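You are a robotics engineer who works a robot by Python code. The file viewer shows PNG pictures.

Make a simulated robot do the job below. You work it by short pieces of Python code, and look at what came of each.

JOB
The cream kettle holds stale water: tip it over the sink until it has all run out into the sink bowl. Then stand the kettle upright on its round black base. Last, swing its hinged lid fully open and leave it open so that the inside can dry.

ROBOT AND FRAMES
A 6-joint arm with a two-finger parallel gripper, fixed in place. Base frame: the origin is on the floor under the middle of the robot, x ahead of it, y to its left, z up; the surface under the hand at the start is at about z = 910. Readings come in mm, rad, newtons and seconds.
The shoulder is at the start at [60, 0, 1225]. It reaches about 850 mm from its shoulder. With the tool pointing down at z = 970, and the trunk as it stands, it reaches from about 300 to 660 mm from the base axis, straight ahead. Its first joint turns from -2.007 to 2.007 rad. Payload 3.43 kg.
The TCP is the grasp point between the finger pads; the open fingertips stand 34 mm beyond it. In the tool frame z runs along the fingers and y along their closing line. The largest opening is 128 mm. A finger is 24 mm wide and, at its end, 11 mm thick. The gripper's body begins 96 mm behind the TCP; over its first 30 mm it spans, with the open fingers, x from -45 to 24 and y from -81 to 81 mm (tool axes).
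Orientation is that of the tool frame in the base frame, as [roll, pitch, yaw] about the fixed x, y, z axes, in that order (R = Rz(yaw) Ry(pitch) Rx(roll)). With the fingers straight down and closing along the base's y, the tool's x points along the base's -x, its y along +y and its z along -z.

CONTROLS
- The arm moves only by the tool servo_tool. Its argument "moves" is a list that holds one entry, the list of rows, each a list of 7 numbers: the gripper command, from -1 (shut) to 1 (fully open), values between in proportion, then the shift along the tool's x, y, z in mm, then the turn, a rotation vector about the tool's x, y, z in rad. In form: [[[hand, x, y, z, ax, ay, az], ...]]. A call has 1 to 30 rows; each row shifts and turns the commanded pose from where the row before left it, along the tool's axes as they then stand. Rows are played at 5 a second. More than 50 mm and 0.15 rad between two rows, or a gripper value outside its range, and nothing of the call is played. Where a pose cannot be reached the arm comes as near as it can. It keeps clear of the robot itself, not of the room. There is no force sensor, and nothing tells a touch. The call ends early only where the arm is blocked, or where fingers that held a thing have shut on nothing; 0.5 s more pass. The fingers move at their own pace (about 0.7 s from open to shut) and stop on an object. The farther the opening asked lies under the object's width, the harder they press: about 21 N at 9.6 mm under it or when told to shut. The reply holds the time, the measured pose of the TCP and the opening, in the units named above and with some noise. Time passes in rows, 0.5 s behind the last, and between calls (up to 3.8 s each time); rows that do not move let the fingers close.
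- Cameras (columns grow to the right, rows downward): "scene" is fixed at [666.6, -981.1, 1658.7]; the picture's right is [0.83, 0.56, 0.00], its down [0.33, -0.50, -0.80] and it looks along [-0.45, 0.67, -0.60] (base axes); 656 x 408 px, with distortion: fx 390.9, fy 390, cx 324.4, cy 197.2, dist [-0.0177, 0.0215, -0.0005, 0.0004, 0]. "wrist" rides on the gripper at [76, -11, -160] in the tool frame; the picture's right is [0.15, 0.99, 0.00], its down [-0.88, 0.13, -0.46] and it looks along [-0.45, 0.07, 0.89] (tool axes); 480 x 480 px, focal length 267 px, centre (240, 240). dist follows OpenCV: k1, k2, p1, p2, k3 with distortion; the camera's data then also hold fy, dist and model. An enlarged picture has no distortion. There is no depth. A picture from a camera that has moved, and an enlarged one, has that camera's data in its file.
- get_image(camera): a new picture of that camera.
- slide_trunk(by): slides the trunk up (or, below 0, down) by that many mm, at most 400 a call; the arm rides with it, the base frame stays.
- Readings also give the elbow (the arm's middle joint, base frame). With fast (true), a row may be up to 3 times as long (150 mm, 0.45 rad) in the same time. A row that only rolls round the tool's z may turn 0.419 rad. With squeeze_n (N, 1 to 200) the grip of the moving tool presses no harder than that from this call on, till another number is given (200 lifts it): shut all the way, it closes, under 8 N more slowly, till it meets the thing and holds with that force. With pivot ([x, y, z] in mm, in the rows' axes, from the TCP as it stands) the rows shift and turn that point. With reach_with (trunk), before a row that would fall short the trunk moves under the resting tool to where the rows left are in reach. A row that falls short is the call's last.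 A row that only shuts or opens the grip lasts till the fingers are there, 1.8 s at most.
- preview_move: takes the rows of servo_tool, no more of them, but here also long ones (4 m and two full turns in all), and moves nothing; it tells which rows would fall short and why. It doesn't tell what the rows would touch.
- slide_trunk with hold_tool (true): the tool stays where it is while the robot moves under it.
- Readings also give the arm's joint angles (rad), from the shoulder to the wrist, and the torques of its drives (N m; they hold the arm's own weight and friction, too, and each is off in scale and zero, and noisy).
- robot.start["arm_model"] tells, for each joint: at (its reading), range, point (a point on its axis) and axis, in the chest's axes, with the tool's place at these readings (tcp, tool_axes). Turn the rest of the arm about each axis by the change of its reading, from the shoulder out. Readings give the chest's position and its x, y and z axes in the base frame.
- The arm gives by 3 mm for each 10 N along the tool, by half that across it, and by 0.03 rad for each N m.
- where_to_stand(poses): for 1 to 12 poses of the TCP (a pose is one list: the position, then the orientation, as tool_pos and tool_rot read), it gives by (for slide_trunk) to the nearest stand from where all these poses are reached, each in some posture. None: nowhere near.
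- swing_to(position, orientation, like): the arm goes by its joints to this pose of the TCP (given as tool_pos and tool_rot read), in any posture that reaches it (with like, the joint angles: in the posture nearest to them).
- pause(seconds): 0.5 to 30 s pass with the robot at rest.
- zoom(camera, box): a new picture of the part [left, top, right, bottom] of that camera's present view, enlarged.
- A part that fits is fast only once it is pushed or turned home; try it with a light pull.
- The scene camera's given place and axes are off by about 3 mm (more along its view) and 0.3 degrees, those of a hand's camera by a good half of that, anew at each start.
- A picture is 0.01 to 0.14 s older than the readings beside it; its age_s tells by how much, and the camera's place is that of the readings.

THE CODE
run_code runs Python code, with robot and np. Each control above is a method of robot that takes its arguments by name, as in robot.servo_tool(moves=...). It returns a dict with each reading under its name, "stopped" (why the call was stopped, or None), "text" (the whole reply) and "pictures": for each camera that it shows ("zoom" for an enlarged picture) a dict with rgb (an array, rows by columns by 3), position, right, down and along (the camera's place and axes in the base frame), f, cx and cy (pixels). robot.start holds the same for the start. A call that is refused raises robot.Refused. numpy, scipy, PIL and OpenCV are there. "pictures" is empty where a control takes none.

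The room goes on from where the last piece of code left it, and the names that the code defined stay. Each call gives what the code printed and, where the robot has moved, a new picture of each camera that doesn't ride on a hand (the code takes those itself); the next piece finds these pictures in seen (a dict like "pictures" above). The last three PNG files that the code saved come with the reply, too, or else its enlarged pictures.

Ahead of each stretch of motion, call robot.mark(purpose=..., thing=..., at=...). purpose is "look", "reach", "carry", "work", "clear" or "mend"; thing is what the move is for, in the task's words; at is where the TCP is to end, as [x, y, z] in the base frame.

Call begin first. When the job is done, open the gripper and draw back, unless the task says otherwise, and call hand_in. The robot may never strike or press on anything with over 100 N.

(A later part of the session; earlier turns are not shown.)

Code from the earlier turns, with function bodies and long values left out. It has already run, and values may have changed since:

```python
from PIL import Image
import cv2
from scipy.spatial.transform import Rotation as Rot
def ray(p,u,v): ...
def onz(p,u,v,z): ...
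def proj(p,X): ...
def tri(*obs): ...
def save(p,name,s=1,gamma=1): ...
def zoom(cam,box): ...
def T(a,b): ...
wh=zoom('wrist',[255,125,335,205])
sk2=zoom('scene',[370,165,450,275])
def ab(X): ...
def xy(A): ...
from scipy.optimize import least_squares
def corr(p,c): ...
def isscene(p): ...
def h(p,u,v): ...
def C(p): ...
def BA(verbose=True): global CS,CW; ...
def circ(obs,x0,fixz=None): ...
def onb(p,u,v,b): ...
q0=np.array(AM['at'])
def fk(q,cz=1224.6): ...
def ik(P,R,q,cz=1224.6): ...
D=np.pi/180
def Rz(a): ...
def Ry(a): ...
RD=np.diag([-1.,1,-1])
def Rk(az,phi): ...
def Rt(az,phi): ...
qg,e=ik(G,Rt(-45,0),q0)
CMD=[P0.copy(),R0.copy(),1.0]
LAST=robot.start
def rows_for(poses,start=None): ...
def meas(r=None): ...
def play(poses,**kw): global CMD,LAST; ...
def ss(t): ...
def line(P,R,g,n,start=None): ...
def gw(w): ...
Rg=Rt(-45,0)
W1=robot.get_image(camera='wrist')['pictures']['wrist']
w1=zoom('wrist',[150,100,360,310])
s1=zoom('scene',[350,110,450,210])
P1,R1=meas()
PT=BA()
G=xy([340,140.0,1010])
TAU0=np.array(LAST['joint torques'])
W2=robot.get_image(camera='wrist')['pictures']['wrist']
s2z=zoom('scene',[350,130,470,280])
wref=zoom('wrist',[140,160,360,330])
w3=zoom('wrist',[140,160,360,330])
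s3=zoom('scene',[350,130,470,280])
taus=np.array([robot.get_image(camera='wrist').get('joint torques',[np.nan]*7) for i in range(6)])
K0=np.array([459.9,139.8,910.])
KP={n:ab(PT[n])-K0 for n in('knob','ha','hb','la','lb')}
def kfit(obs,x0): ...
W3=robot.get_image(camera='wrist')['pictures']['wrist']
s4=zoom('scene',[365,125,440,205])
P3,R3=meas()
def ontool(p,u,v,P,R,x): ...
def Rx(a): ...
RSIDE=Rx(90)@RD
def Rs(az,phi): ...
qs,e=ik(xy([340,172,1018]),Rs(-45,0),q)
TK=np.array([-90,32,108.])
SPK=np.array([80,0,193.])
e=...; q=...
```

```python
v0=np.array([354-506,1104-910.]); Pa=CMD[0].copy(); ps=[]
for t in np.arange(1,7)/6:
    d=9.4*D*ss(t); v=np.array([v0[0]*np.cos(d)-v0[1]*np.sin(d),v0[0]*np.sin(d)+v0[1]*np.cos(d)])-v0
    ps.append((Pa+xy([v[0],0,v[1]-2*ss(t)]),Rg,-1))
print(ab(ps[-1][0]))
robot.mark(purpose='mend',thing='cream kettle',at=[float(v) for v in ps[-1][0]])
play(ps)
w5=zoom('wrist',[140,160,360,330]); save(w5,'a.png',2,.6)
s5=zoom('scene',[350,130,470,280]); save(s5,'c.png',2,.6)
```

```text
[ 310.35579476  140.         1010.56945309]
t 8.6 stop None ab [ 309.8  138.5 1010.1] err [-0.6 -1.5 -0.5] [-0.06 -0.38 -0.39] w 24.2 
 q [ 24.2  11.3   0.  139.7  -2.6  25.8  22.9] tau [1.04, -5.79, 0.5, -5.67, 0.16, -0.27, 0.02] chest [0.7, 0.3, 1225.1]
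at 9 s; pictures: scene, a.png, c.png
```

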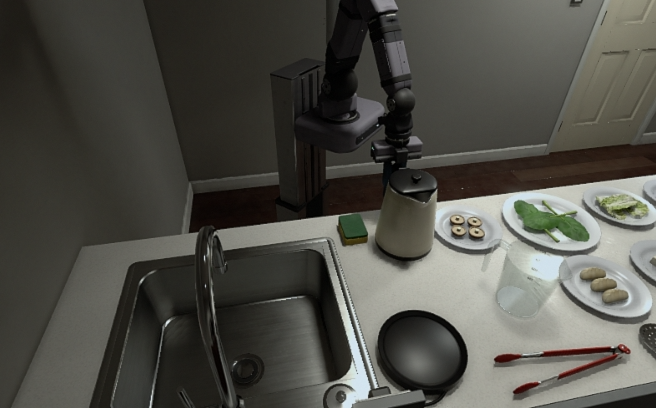

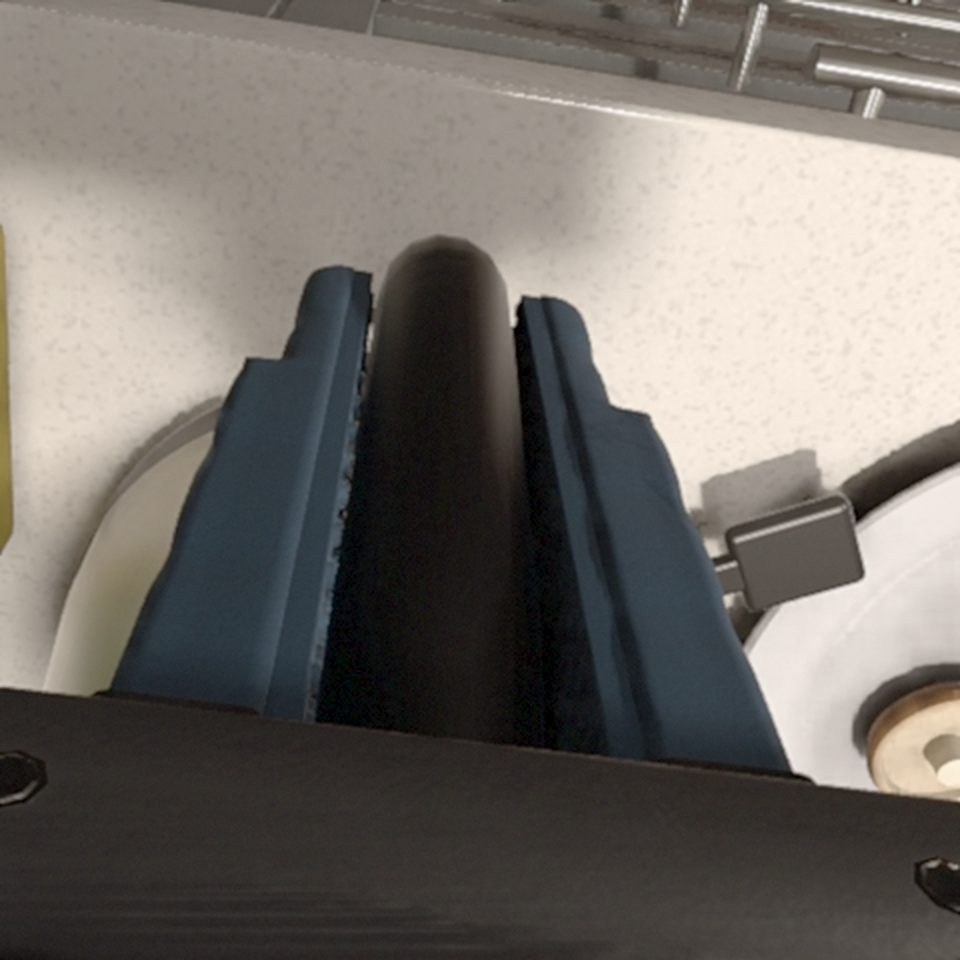

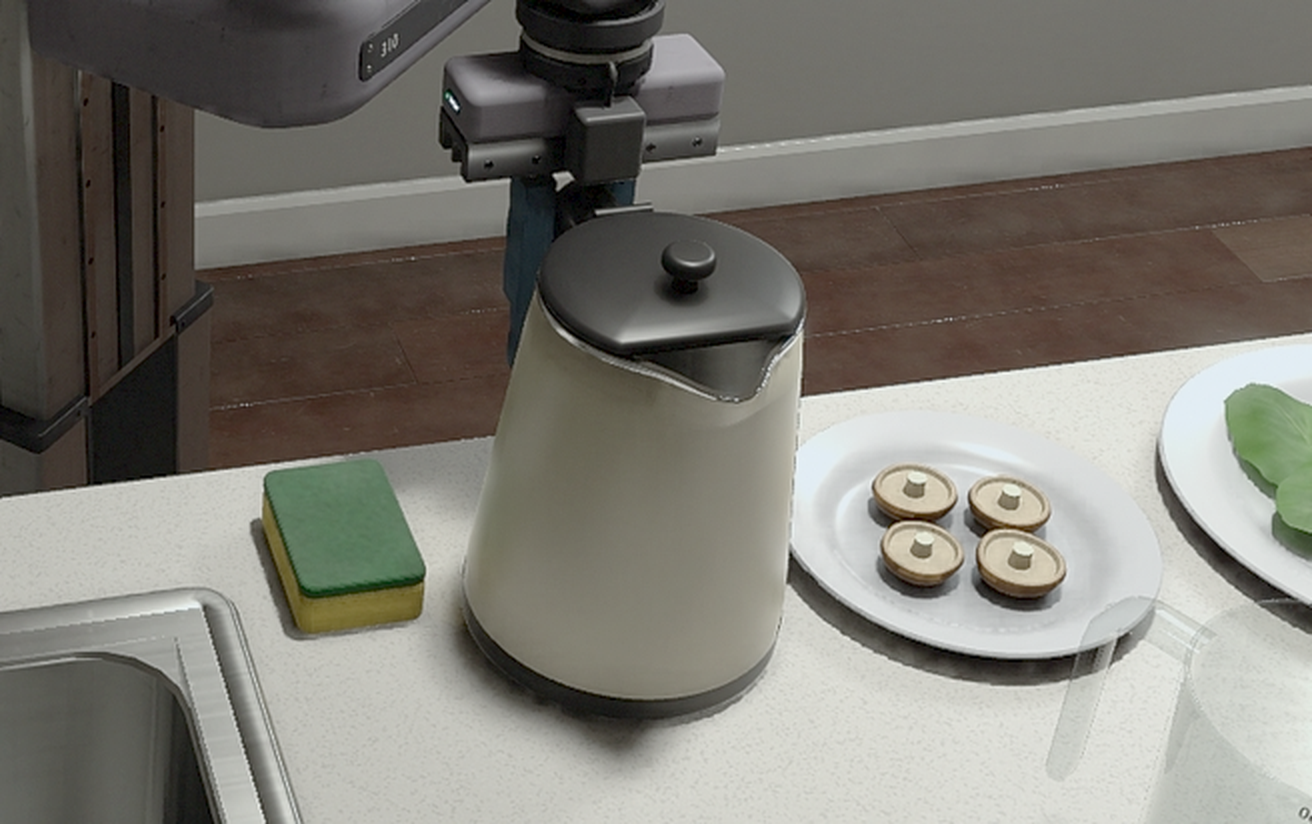

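```python
from scipy.interpolate import PchipInterpolator,CubicSpline
print(kfit([('knob',h(s5,690,253)),('ha',h(s5,595,211)),('hb',h(s5,652,207)),('la',h(s5,619,353)),('lb',h(s5,795,333)),('sw',h(w5,846,497))],np.r_[K0,0,0,0]))
K1=np.array([428.5,138.5,910])
HC=np.array([[-60,173],[-84,175],[-101,173],[-115,165],[-123,148],[-125,110],[-127,72],[-122,57],[-110,49],[-95,45],[-75,42]],float)
HCd=PchipInterpolator(np.arange(len(HC)),HC)(np.linspace(0,len(HC)-1,120)); HCd=np.c_[HCd[:,0],0*HCd[:,0],HCd[:,1]]
def boxpts(x,y,z,st=5):
    g=[np.linspace(a,b,max(2,int(abs(b-a)/st)+1)) for a,b in(x,y,z)];X=np.stack(np.meshgrid(*g,indexing='ij'),-1)
    m=np.ones(X.shape[:3],bool);m[1:-1,1:-1,1:-1]=False;return X[m]
def hand(w):
    o=w/2;L=[]
    for s in(1,-1): L+=[boxpts((-12,12),(s*o,s*(o+11)),(-10,34),4),boxpts((-12,12),(s*o,s*(o+17)),(-96,-10),4)]
    return np.vstack(L+[boxpts((-24,24),(-67,67),(-160,-96),8),boxpts((-45,-24),(-18,18),(-140,-96)),boxpts((-40,40),(-40,40),(-290,-160),10),boxpts((24,92),(-30,15),(-180,-145),10)])
from scipy.spatial import cKDTree
HT=cKDTree(HCd)
def clear(P,R,w,Kp,KR):
    X=P+hand(w)@R.T; Y=(X-Kp)@KR; r=np.hypot(Y[:,0],Y[:,1])
    dr=r-(78.5-20.5*np.clip((Y[:,2]-12)/181,0,1)); dz=Y[:,2]-203
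    db=np.where((dr>0)&(dz>0),np.hypot(dr,dz),np.maximum(dr,dz))
    return round(db.min(),1),round(HT.query(Y)[0].min()-12,1),round(X[:,2].min())
Pa=ab(CMD[0])
kt=[0,1.5,4,7,9,11,14,17,20]
kv=[[*Pa,0,3,10],[*Pa,0,3,46],[308,139,1060,0,3,46],[303,134,1140,3,3,46],[304,108,1150,13,2.5,44],[310,76,1133,28,2,42],[324,54,1078,52,1,40],[334,56,1034,76,.3,40],[337,66,1019,90,0,40]]
f=PchipInterpolator(kt,np.array(kv,float))
def pose(v): return (xy(v[:3]),Rk(-45,-v[4])@Rx(v[3])@RD,gw(v[5]))
ps=[pose(f(t)) for t in range(1,21)]
for t in np.arange(2,20.1,1): v=f(t);print(t,v.round(),clear(*pose(v)[:2],v[5],xy(K1),Rz(-45)))
rw=np.array(rows_for(ps));print(np.linalg.norm(rw[:,1:4],axis=1).max(),np.linalg.norm(rw[:,4:],axis=1).max())
print(robot.preview_move(moves=[rows_for(ps)])['text'])
```

```text
(array([424.7, 139.9, 909.5,   0.1,   1.1,  -0.2]), np.float64(0.44))
2.0 [ 310.  140. 1014.    0.    3.   46.] (np.float64(20.4), np.float64(9.6), 979)
3.0 [ 309.  140. 1034.    0.    3.   46.] (np.float64(29.0), np.float64(9.9), 1000)
4.0 [ 308.  139. 1060.    0.    3.   46.] (np.float64(42.4), np.float64(10.5), 1025)
5.0 [ 306.  138. 1089.    0.    3.   46.] (np.float64(47.6), np.float64(10.7), 1054)
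6.0 [ 304.  137. 1121.    1.    3.   46.] (np.float64(53.2), np.float64(11.3), 1085)
7.0 [ 303.  134. 1140.    3.    3.   46.] (np.float64(55.6), np.float64(21.7), 1104)
8.0 [ 303.  124. 1147.    7.    3.   45.] (np.float64(54.5), np.float64(25.2), 1109)
9.0 [ 304.  108. 1150.   13.    2.   44.] (np.float64(54.1), np.float64(28.7), 1109)
10.0 [ 306.   91. 1144.   20.    2.   43.] (np.float64(52.6), np.float64(29.2), 1101)
11.0 [ 310.   76. 1133.   28.    2.   42.] (np.float64(49.8), np.float64(28.1), 1088)
12.0 [ 314.   66. 1117.   36.    2.   41.] (np.float64(47.5), np.float64(25.2), 1071)
13.0 [ 319.   57. 1097.   44.    1.   40.] (np.float64(44.2), np.float64(24.6), 1051)
14.0 [ 324.   54. 1078.   52.    1.   40.] (np.float64(39.9), np.float64(26.6), 1032)
15.0 [ 328.   54. 1061.   60.    1.   40.] (np.float64(35.4), np.float64(27.6), 1017)
16.0 [ 332.   55. 1045.   69.    0.   40.] (np.float64(31.6), np.float64(30.5), 1004)
17.0 [ 334.   56. 1034.   76.    0.   40.] (np.float64(29.3), np.float64(33.2), 992)
18.0 [ 335.   58. 1027.   82.    0.   40.] (np.float64(25.2), np.float64(34.1), 975)
19.0 [ 337.   62. 1021.   86.    0.   40.] (np.float64(20.7), np.float64(33.5), 961)
20.0 [ 337.   66. 1019.   90.    0.   40.] (np.float64(17.3), np.float64(31.5), 952)
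31.816522868827796 0.1478679197670307
every row is in reach
at 9 s; pictures: scene
```

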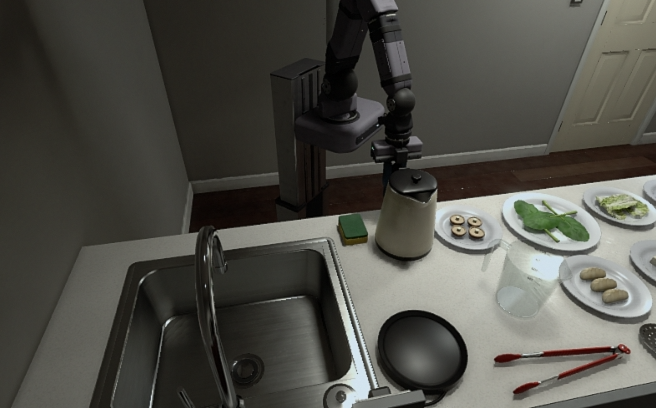

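```python
ps[0]=(CMD[0],CMD[1],gw(46))
robot.mark(purpose='mend',thing='cream kettle',at=[float(v) for v in xy([338,170,1019])])
play(ps)
W6=robot.get_image(camera='wrist')['pictures']['wrist']; save(W6,'a.png',2,.6)
w6=zoom('wrist',[120,100,360,340]); save(w6,'b.png',2,.6)
s6=zoom('scene',[280,130,470,280]); save(s6,'c.png',2,.6)
```

```text
t 13.2 stop None ab [ 337.9   63.8 1018.4] err [ 0.9 -2.2 -0.6] [0.18 0.1  0.06] w 39.8 
 q [ 82.8  66.5   0.  103.5  52.5  96.1 -82. ] tau [0.12, -9.09, 0.66, -0.48, 0.26, 1.29, 0.07] chest [0.7, 0.1, 1225.1]
at 13 s; pictures: scene, a.png, b.png, c.png
```

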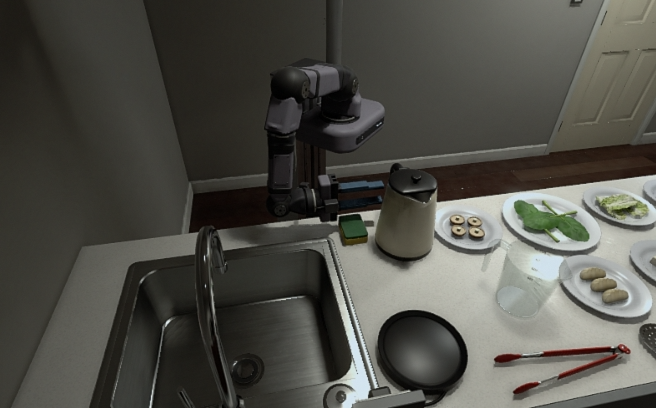

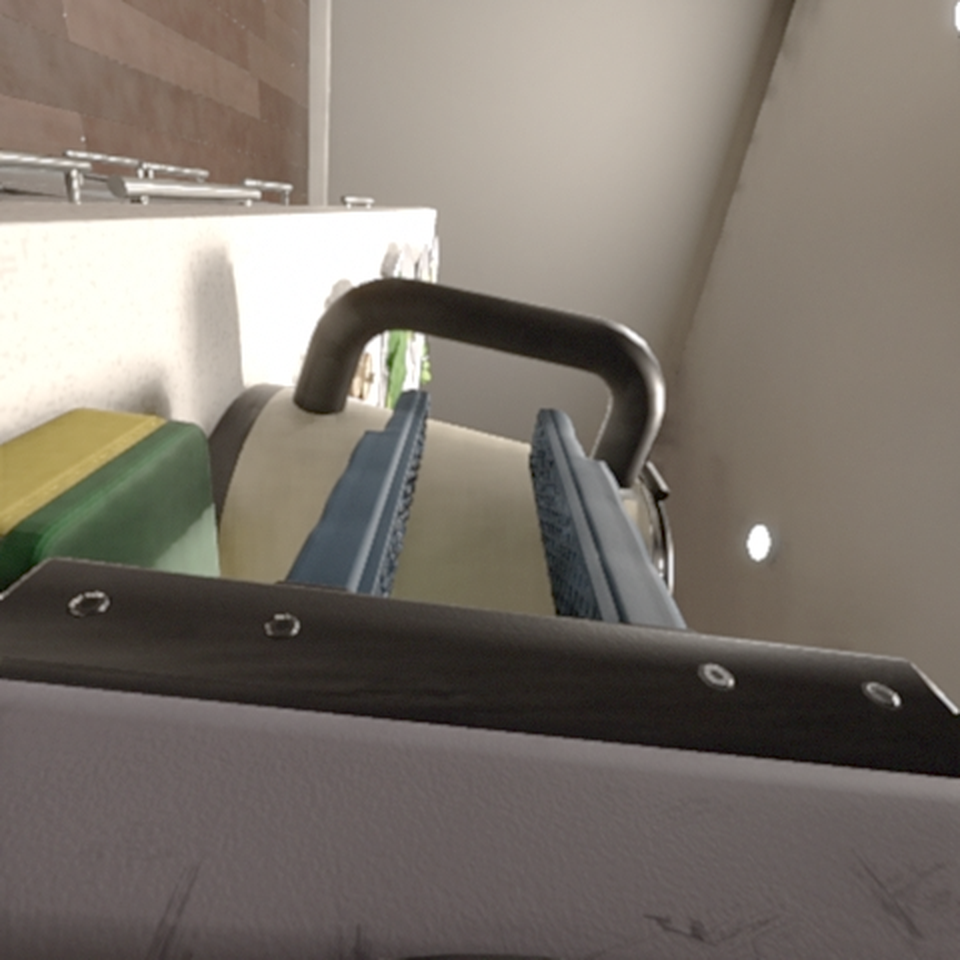

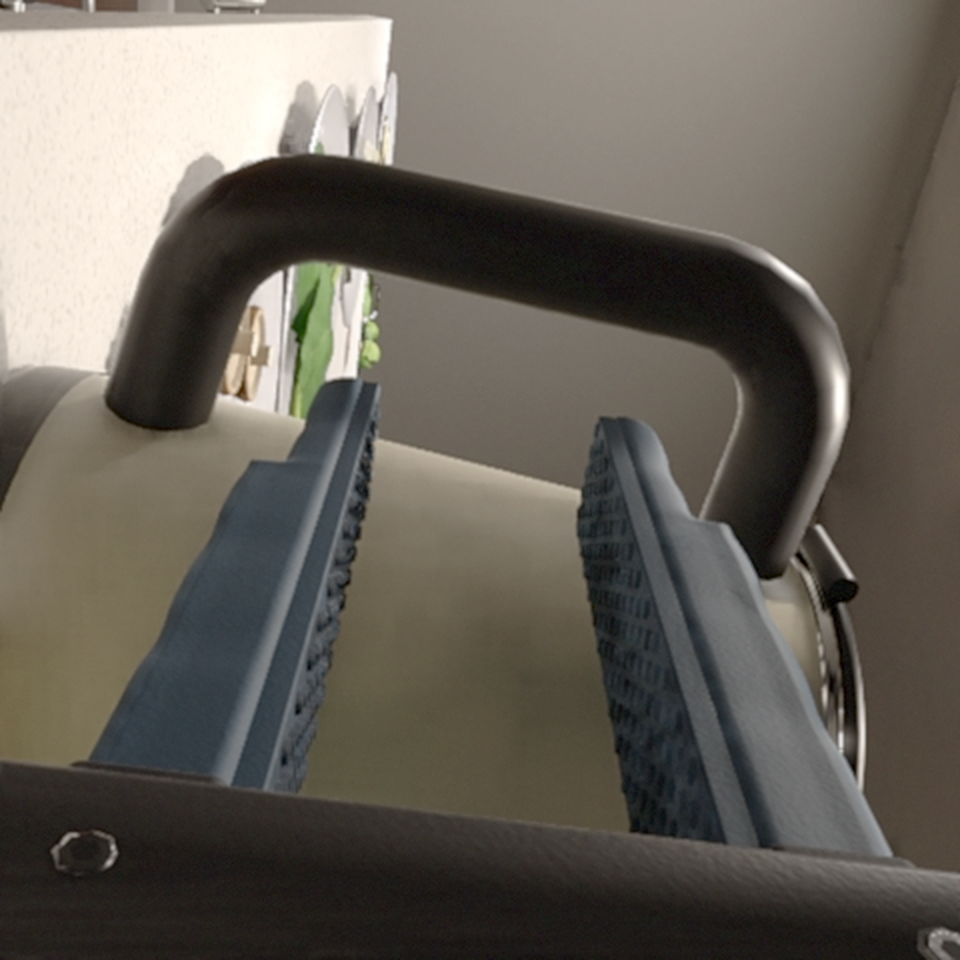

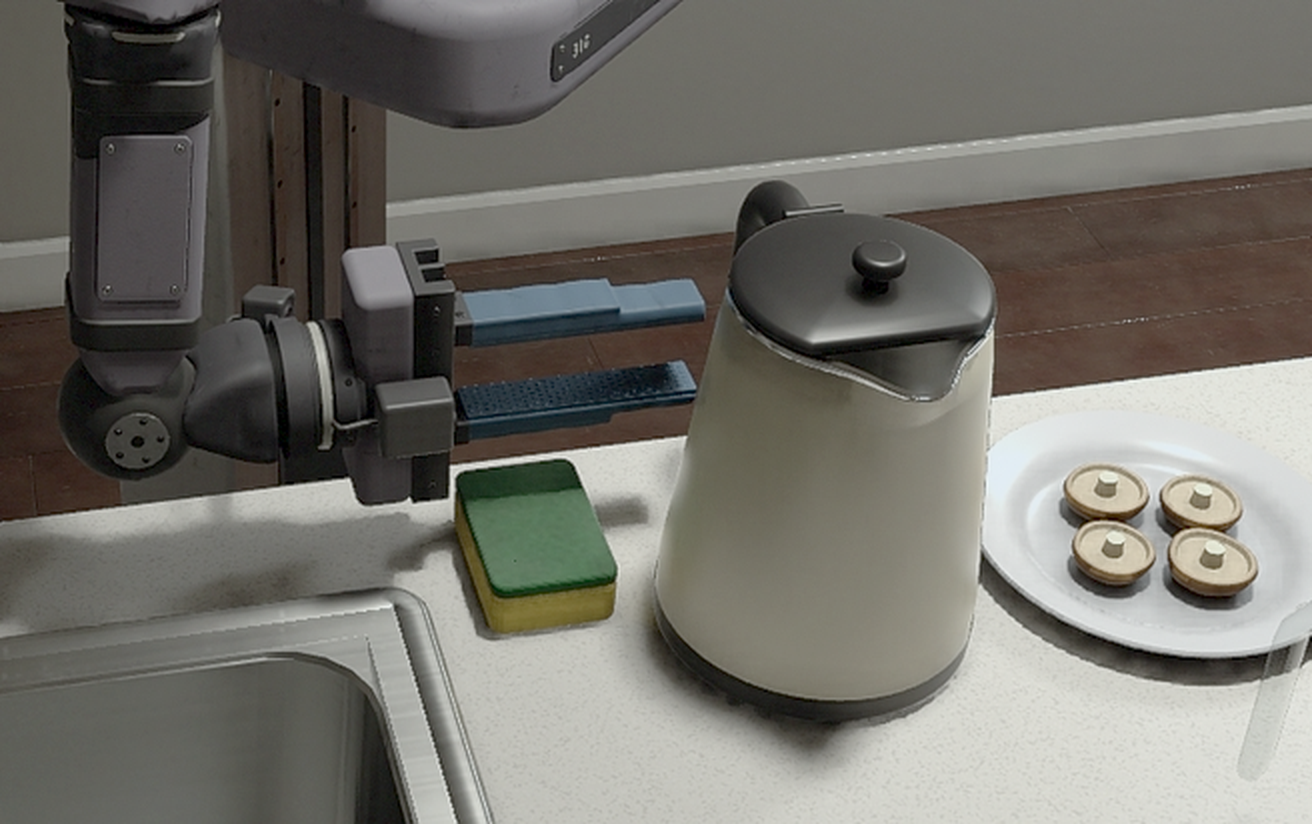

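```python
print(ab(tri((C(w6),842/2,590/2),(C(s6),786/2,212/2))[0]),tri((C(w6),842/2,590/2),(C(s6),786/2,212/2))[1])
A,Z=np.meshgrid(np.arange(270,420,0.2),np.arange(1130,920,-0.2))
X=xy(np.stack([A,np.full_like(A,139),Z],-1)).reshape(-1,3)
uv=proj(C(w6),X).reshape(*A.shape,2).astype(np.float32)
im=(255*(cv2.remap(w6['rgb'],uv[...,0],uv[...,1],cv2.INTER_CUBIC)/255.)**.5).astype(np.uint8).copy()
for a in range(280,420,10): cv2.line(im,((a-270)*5,0),((a-270)*5,1050),(0,160,255),1); cv2.putText(im,str(a),((a-270)*5+2,14),0,.45,(255,0,0),1)
for z in range(930,1130,10): cv2.line(im,(0,(1130-z)*5),(750,(1130-z)*5),(0,160,255),1); cv2.putText(im,str(z),(2,(1130-z)*5-2),0,.45,(255,0,0),1)
Image.fromarray(im).save('a.png')
```

```text
[ 367.62481554  125.22861095 1109.4       ] [0.3, 0.3]
at 13 s; pictures: a.png
```

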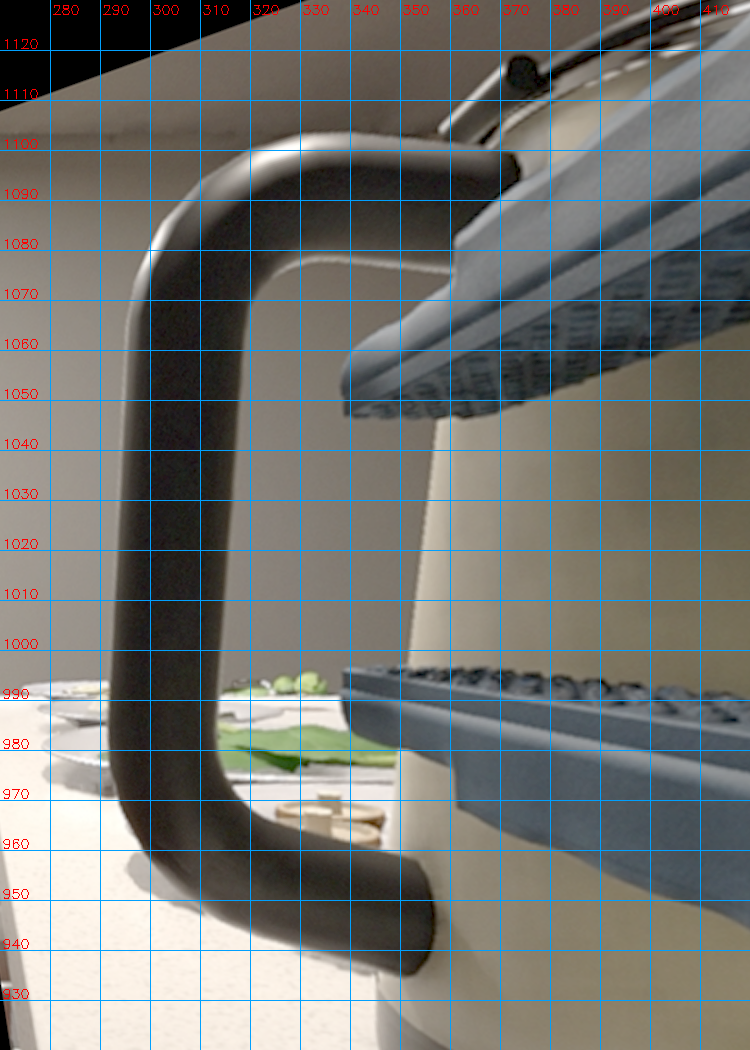

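```python
Rl=Rs(-45,0); G2=xy([339,172,1021])
robot.mark(purpose='reach',thing='cream kettle',at=[float(v) for v in G2])
ps=line(G2,Rl,gw(62),7)
ps+=[(G2,Rl,gw(w)) for w in (74,81,88,96)]
play(ps)
w7=zoom('wrist',[60,60,420,420]); save(w7,'b.png',2,.6)
s7=zoom('scene',[280,130,470,280]); save(s7,'c.png',2,.6)
P7,R7=meas(); TAU7=np.array(LAST['joint torques'])
```

```text
t 29.9 stop None ab [ 338.5  170.3 1020.6] err [-0.5 -1.7 -0.4] [ 0.01  0.22 -0.06] w 75.5 
 q [ 67.4  64.2   0.  115.1  67.4  90.3 -89.3] tau [0.56, -8.6, 0.64, 0.09, 0.11, 1.26, 0.04] chest [0.8, 0.0, 1225.1]
at 30 s; pictures: scene, b.png, c.png
```

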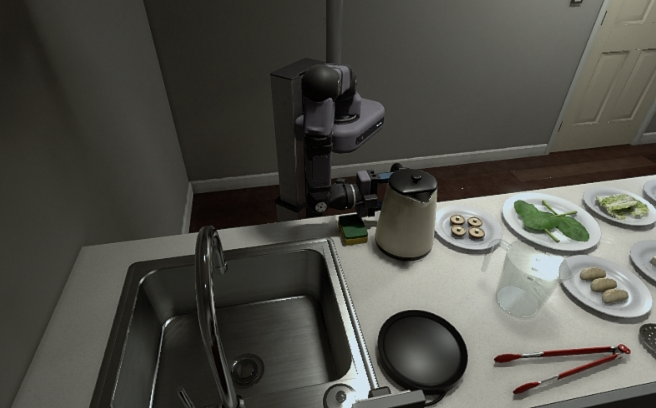

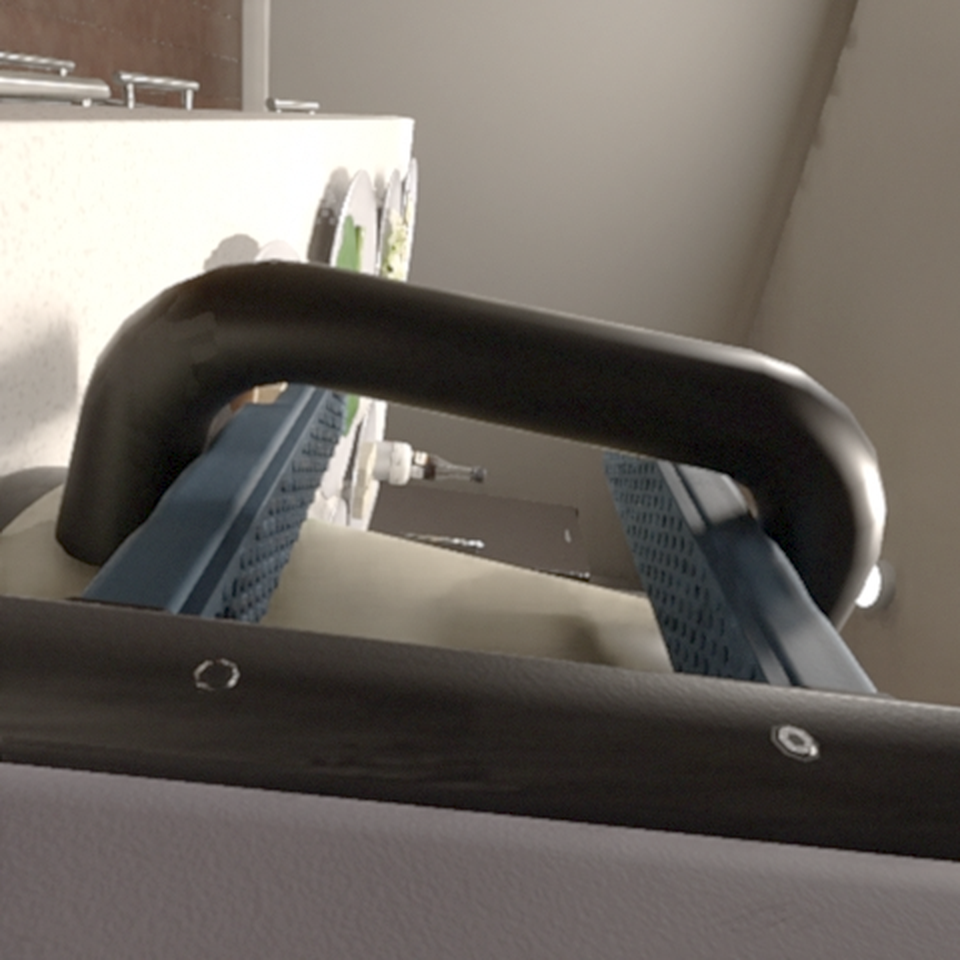

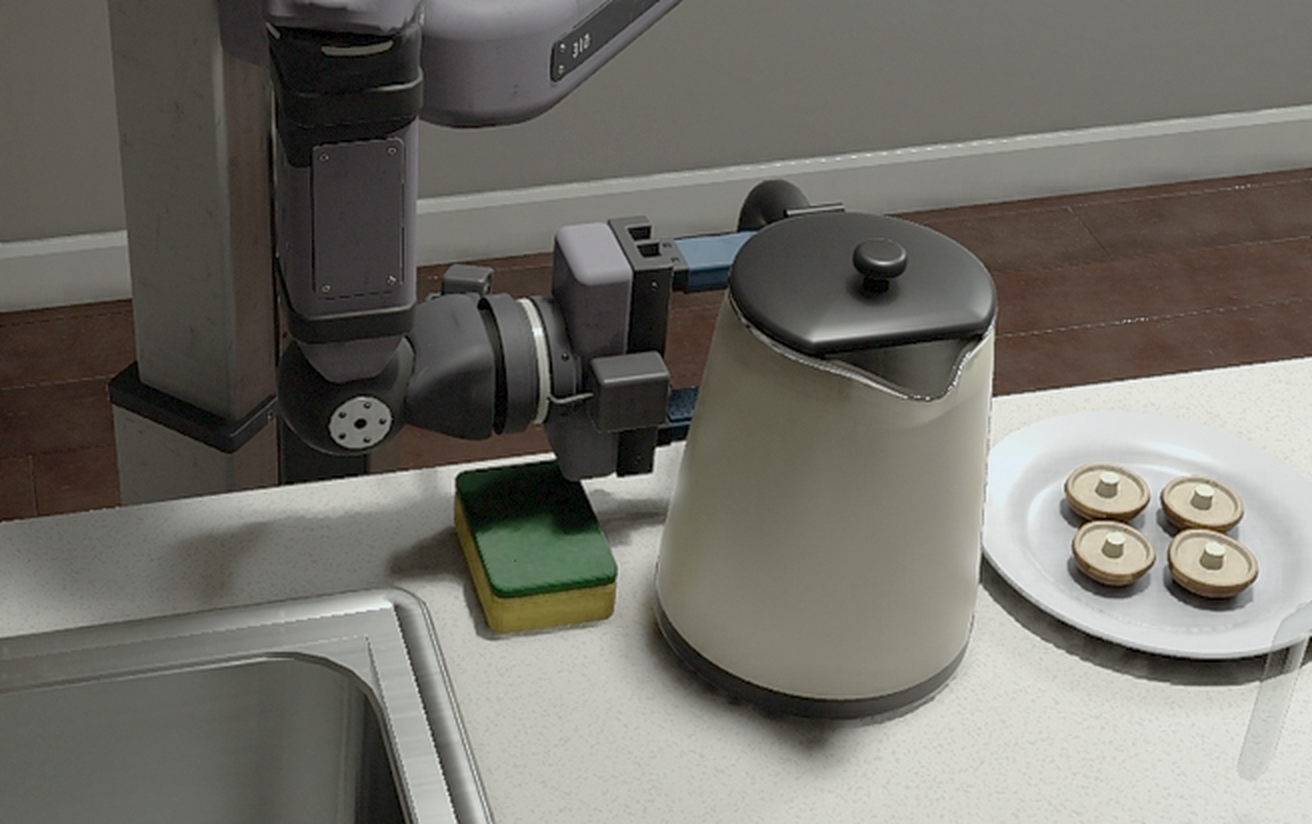

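```python
L1=G2+xy([0,0,55])
robot.mark(purpose='carry',thing='cream kettle',at=[float(v) for v in L1])
GH=gw(96)
play(line(L1,Rs(-45,-2),GH,7))
w8=zoom('wrist',[60,60,420,420]); save(w8,'b.png',2,.6)
s8=zoom('scene',[280,130,470,280]); save(s8,'c.png',2,.6)
P8,R8=meas(); print(np.array(LAST['joint torques'])-TAU7)
```

```text
t 32.0 stop None ab [ 339.3  170.6 1073.7] err [ 0.3 -1.4 -2.3] [-0.68 -0.02  1.83] w 76.1 
 q [ 67.6  54.2   0.  121.2  67.6  92.4 -86. ] tau [0.57, -10.83, 0.8, -0.93, 0.49, 4.01, -0.64] chest [0.9, 0.2, 1224.0]
[ 0.01 -2.23  0.16 -1.02  0.38  2.75 -0.68]
at 32 s; pictures: scene, b.png, c.png
```

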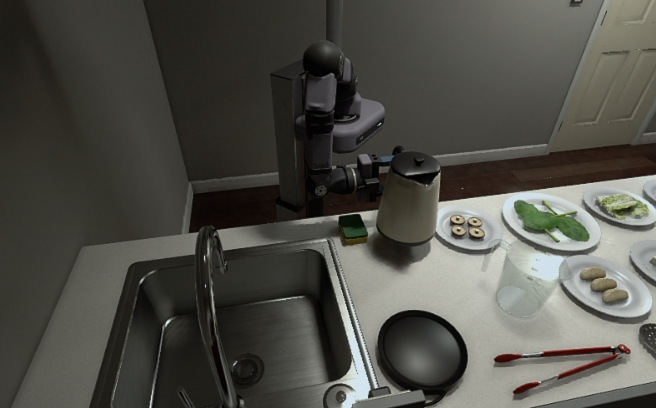

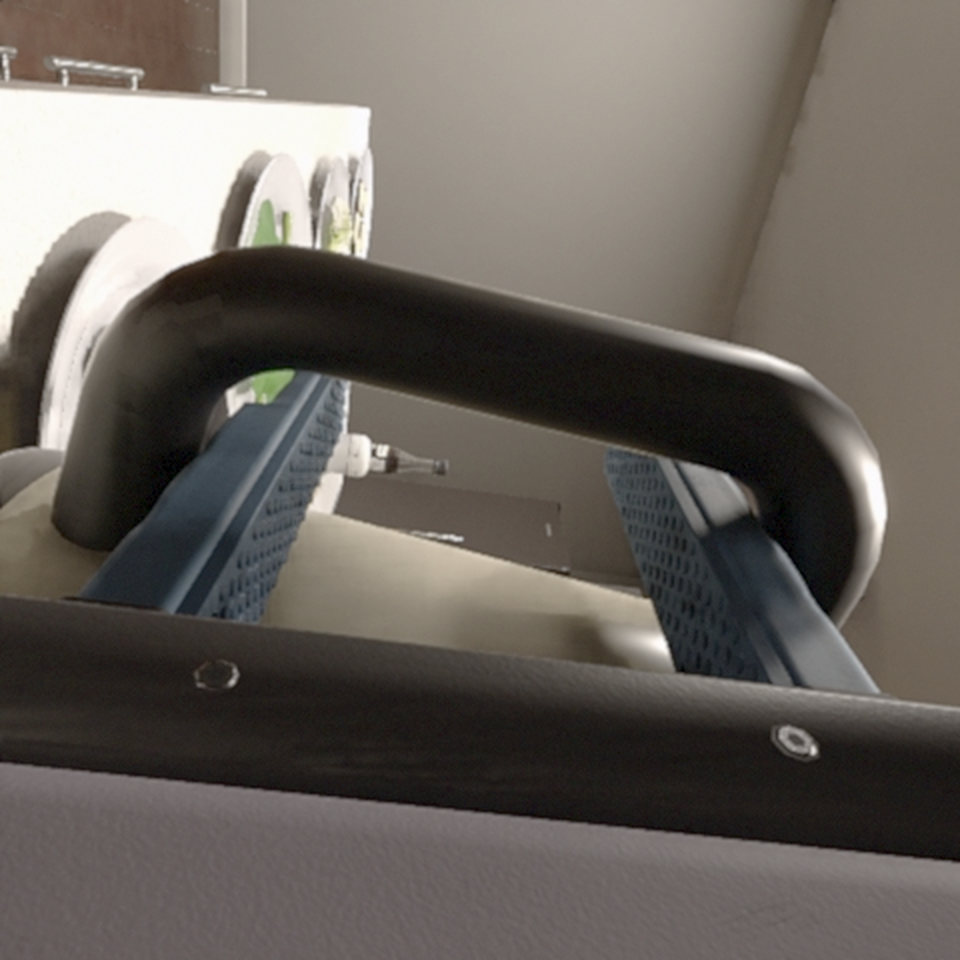

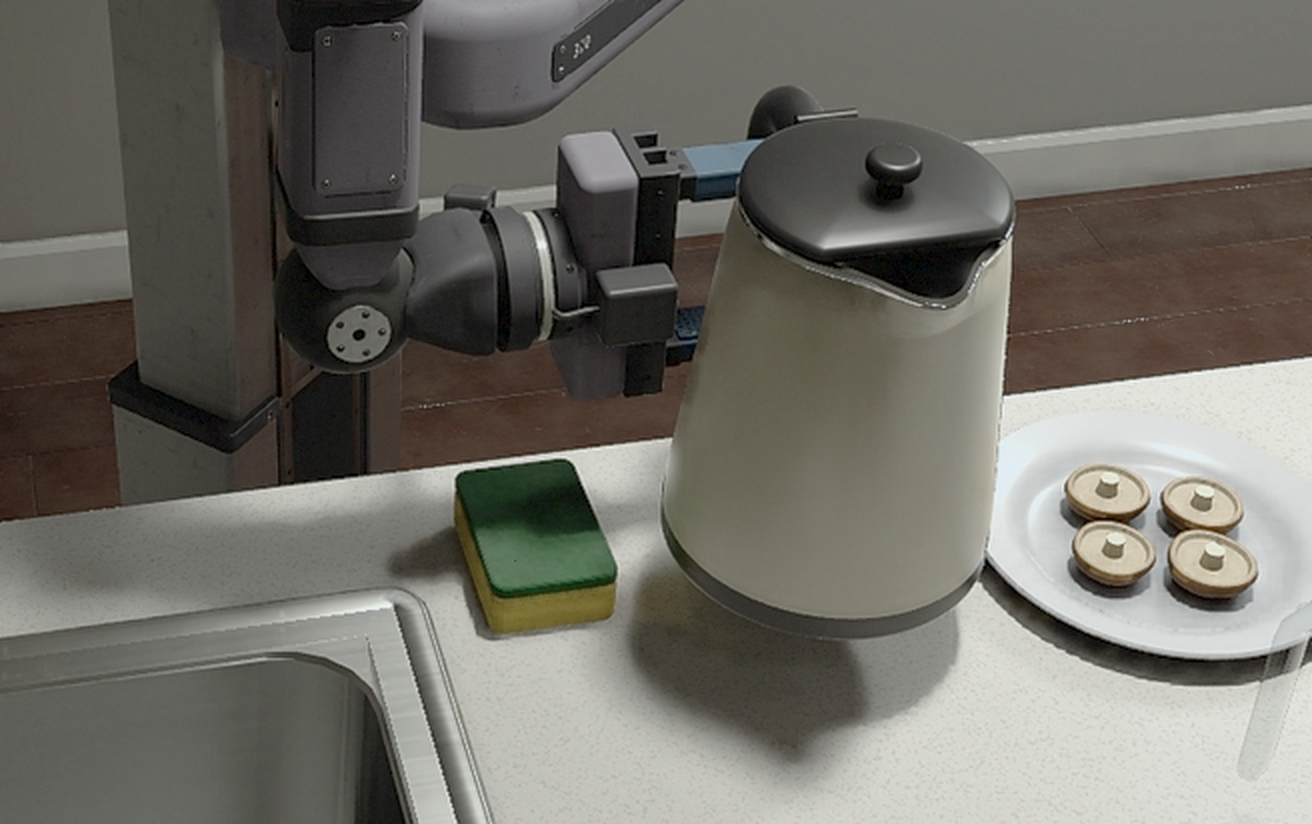

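```python
TK=np.array([-91.3,31,110.6]); AZP=-113; SPOUT=(507,-205)
def zsp(phi):
    c=193*np.cos(phi*D); return 942+ (c+np.sqrt(c*c+20**2))/2
def pourpose(phi,az=AZP,sp=SPOUT):
    return (xy([*sp,zsp(phi+3)])+Rk(az,phi+3)@(TK-SPK),Rs(az,phi),GH)
Pa=CMD[0].copy(); Pb=pourpose(35)[0]; n=18; ps=[]; q=np.array(LAST['joint angles'])
for t in np.arange(1,n+1)/n:
    s=ss(t); az=-45+(AZP+45)*s; sp_=ss(np.clip((t-.35)/.65,0,1)); phi=-2+37*sp_
    P=Pa+(Pb-Pa)*s; P=P+xy([12,0,0])*np.sin(np.pi*s)
    ps.append((P,Rs(az,phi),GH)); q,e=ik(P,Rs(az,phi),q)
    Kp=P-Rk(az,phi+3)@TK
    if round(t*n)%3==0: print(ab(P).round(),round(phi),'spout',ab(Kp+Rk(az,phi+3)@SPK).round(),'edge',ab(Kp+Rk(az,phi+3)@[78,0,0]).round(),(q/D).round())
allp=ps+[pourpose(f) for f in range(45,136,10)]
for f in range(45,136,15):
    P,R,_=pourpose(f);q,e=ik(P,R,q);X=ab(P+hand(76)@R.T)
    print(f,ab(P).round(),(q/D).round(),'faucet',np.linalg.norm(X-[640,-321,1120],axis=1).min().round())
pv=robot.preview_move(moves=[rows_for(allp)])['text'];print(pv)
if pv.startswith('every row'):
    robot.mark(purpose='carry',thing='cream kettle',at=[float(v) for v in Pb])
    play(ps)
    w9=zoom('wrist',[60,60,420,420]); save(w9,'b.png',2,.6)
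    s9=zoom('scene',[170,110,430,370]); save(s9,'c.png',2,.6)
```

```text
[ 351.  158. 1080.] -2 spout [ 521.  112. 1160.] edge [515. 112. 967.] [ 70.  52.   0. 123.  70.  92. -87.]
[ 381.  122. 1091.] -2 spout [ 536.   40. 1171.] edge [531.  42. 978.] [ 76.  50.   0. 126.  76.  91. -88.]
[ 415.   75. 1106.] 3 spout [ 546.  -50. 1170.] edge [527. -38. 978.] [ 82.  46.   0. 131.  87.  90. -84.]
[ 442.   29. 1120.] 16 spout [ 538. -136. 1143.] edge [498. -87. 961.] [ 85.  42.   0. 136. 100.  90. -72.]
[ 460.   -7. 1131.] 29 spout [ 518. -189. 1110.] edge [471. -97. 947.] [ 85.  39.   0. 140. 113.  90. -60.]
[ 466.  -21. 1135.] 35 spout [ 507. -205. 1095.] edge [462. -93. 944.] [ 85.  38.   0. 142. 118.  90. -54.]
45 [ 470.  -30. 1144.] [ 86.  36.   0. 140. 117.  88. -42.] faucet 295.0
60 [ 479.  -53. 1146.] [ 88.  37.   0. 136. 115.  87. -23.] faucet 264.0
75 [ 492.  -86. 1135.] [ 91.  41.   0. 129. 112.  86.  -5.] faucet 224.0
90 [ 508. -125. 1124.] [ 93.  46.   0. 119. 109.  85.  14.] faucet 182.0
105 [ 526. -170. 1132.] [ 96.  48.   0. 109. 106.  83.  37.] faucet 134.0
120 [ 545. -216. 1131.] [ 98.  53.   0.  96. 103.  82.  60.] faucet 86.0
135 [ 563. -260. 1119.] [ 99.  61.   0.  81. 101.  82.  82.] faucet 52.0
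every row is in reach
t 38.3 stop None ab [ 465.8  -22.5 1134.1] err [-0.3 -1.3 -1.2] [-0.31  0.35  0.53] w 76.2 
 q [ 84.7  38.6   0.  141.5 118.4  90.6 -54.5] tau [0.78, -10.68, 0.9, -3.6, 0.07, 4.0, -0.31] chest [0.6, -0.2, 1224.0]
at 39 s; pictures: scene, b.png, c.png
```

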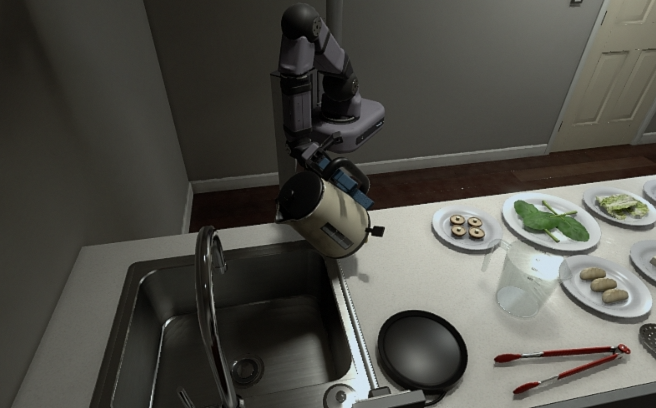

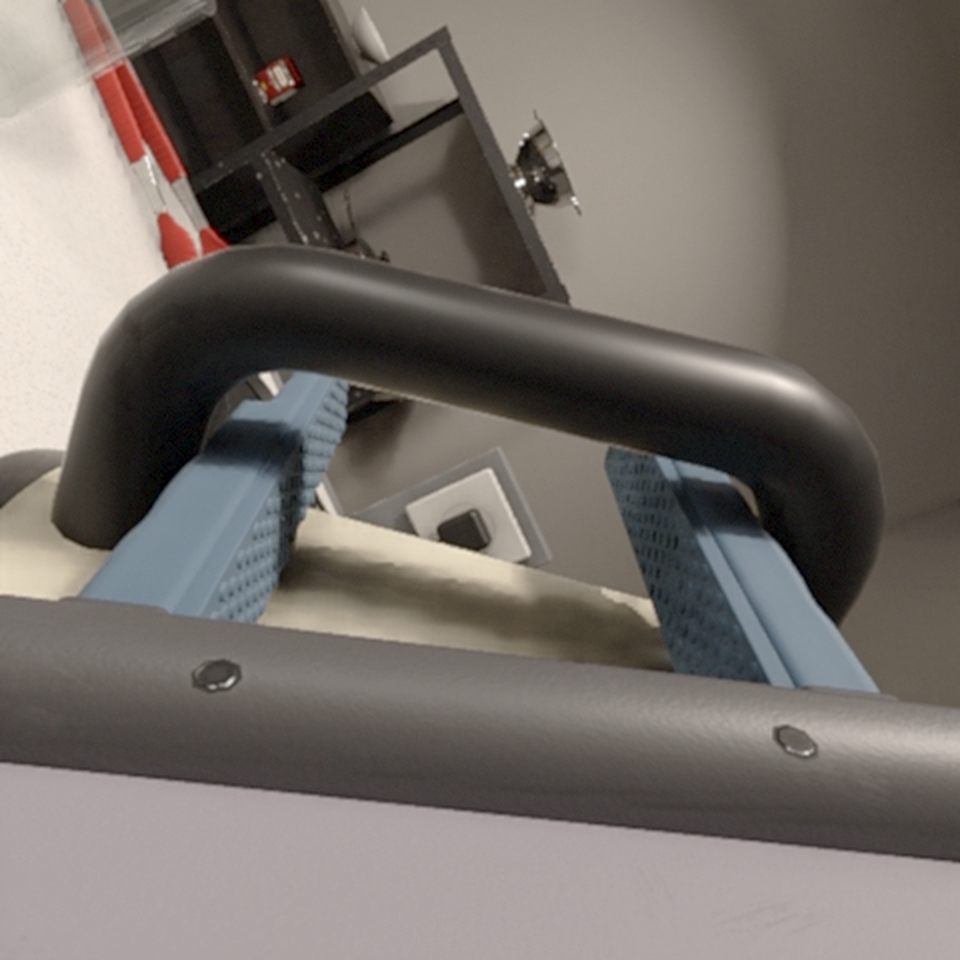

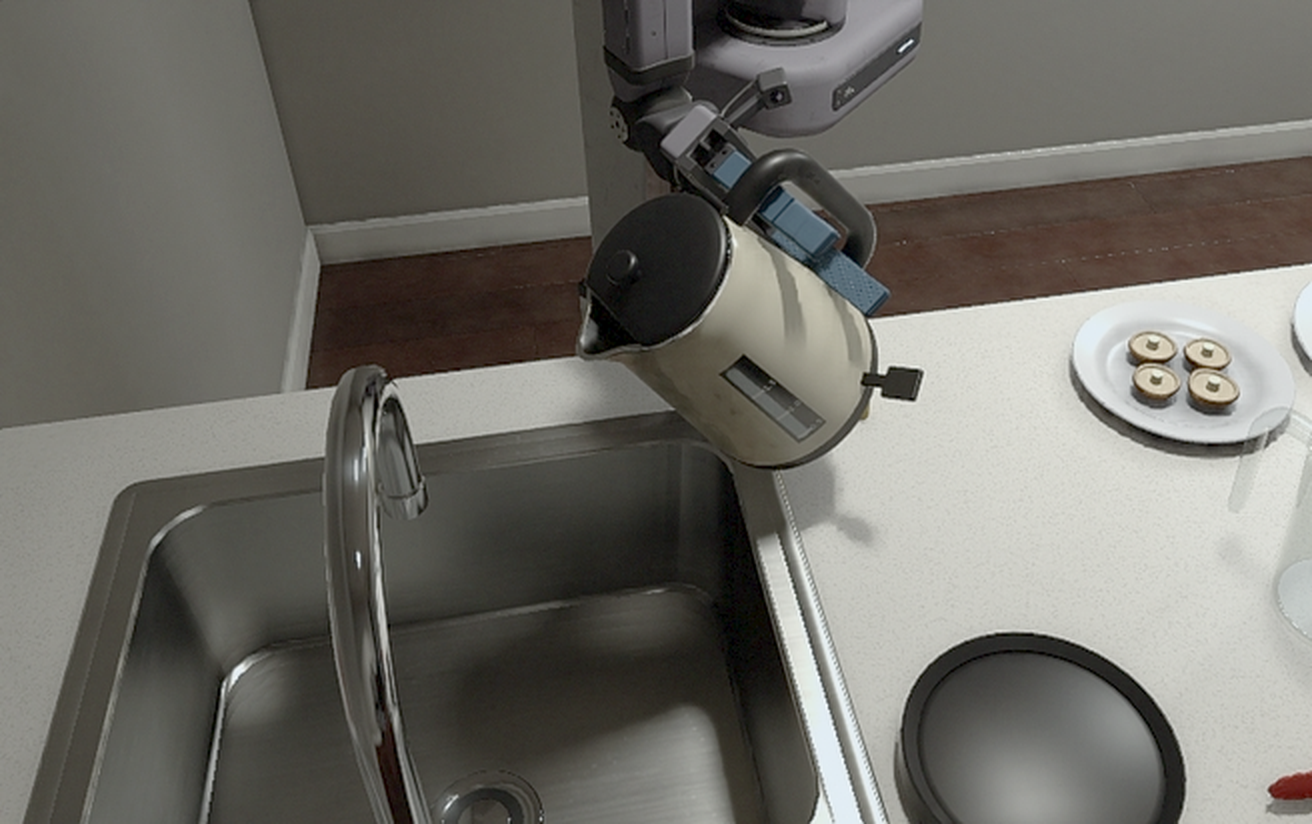

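```python
g9=zoom('scene',[270,150,400,270]); save(g9,'a.png',2,.6)
fs=PchipInterpolator([0,2,8,24,26],[35,39,59,87,89])(np.arange(1,27))
robot.mark(purpose='work',thing='cream kettle',at=[float(v) for v in pourpose(122)[0]])
play([pourpose(f) for f in fs])
s10=zoom('scene',[170,130,430,390]); save(s10,'c.png',2,.6)
W10=robot.get_image(camera='wrist')['pictures']['wrist']; save(W10,'b.png',2,.6)
```

```text
t 46.4 stop None ab [ 507.9 -122.8 1121.7] err [ 0.8 -0.2 -1.6] [ 0.27  0.46 -0.82] w 76.4 
 q [ 93.2  46.2   0.  119.1 109.1  85.6  12.1] tau [0.33, -11.84, 0.55, -3.72, 1.38, 3.51, 0.29] chest [0.6, -0.2, 1224.0]
at 47 s; pictures: scene, a.png, c.png, b.png
```

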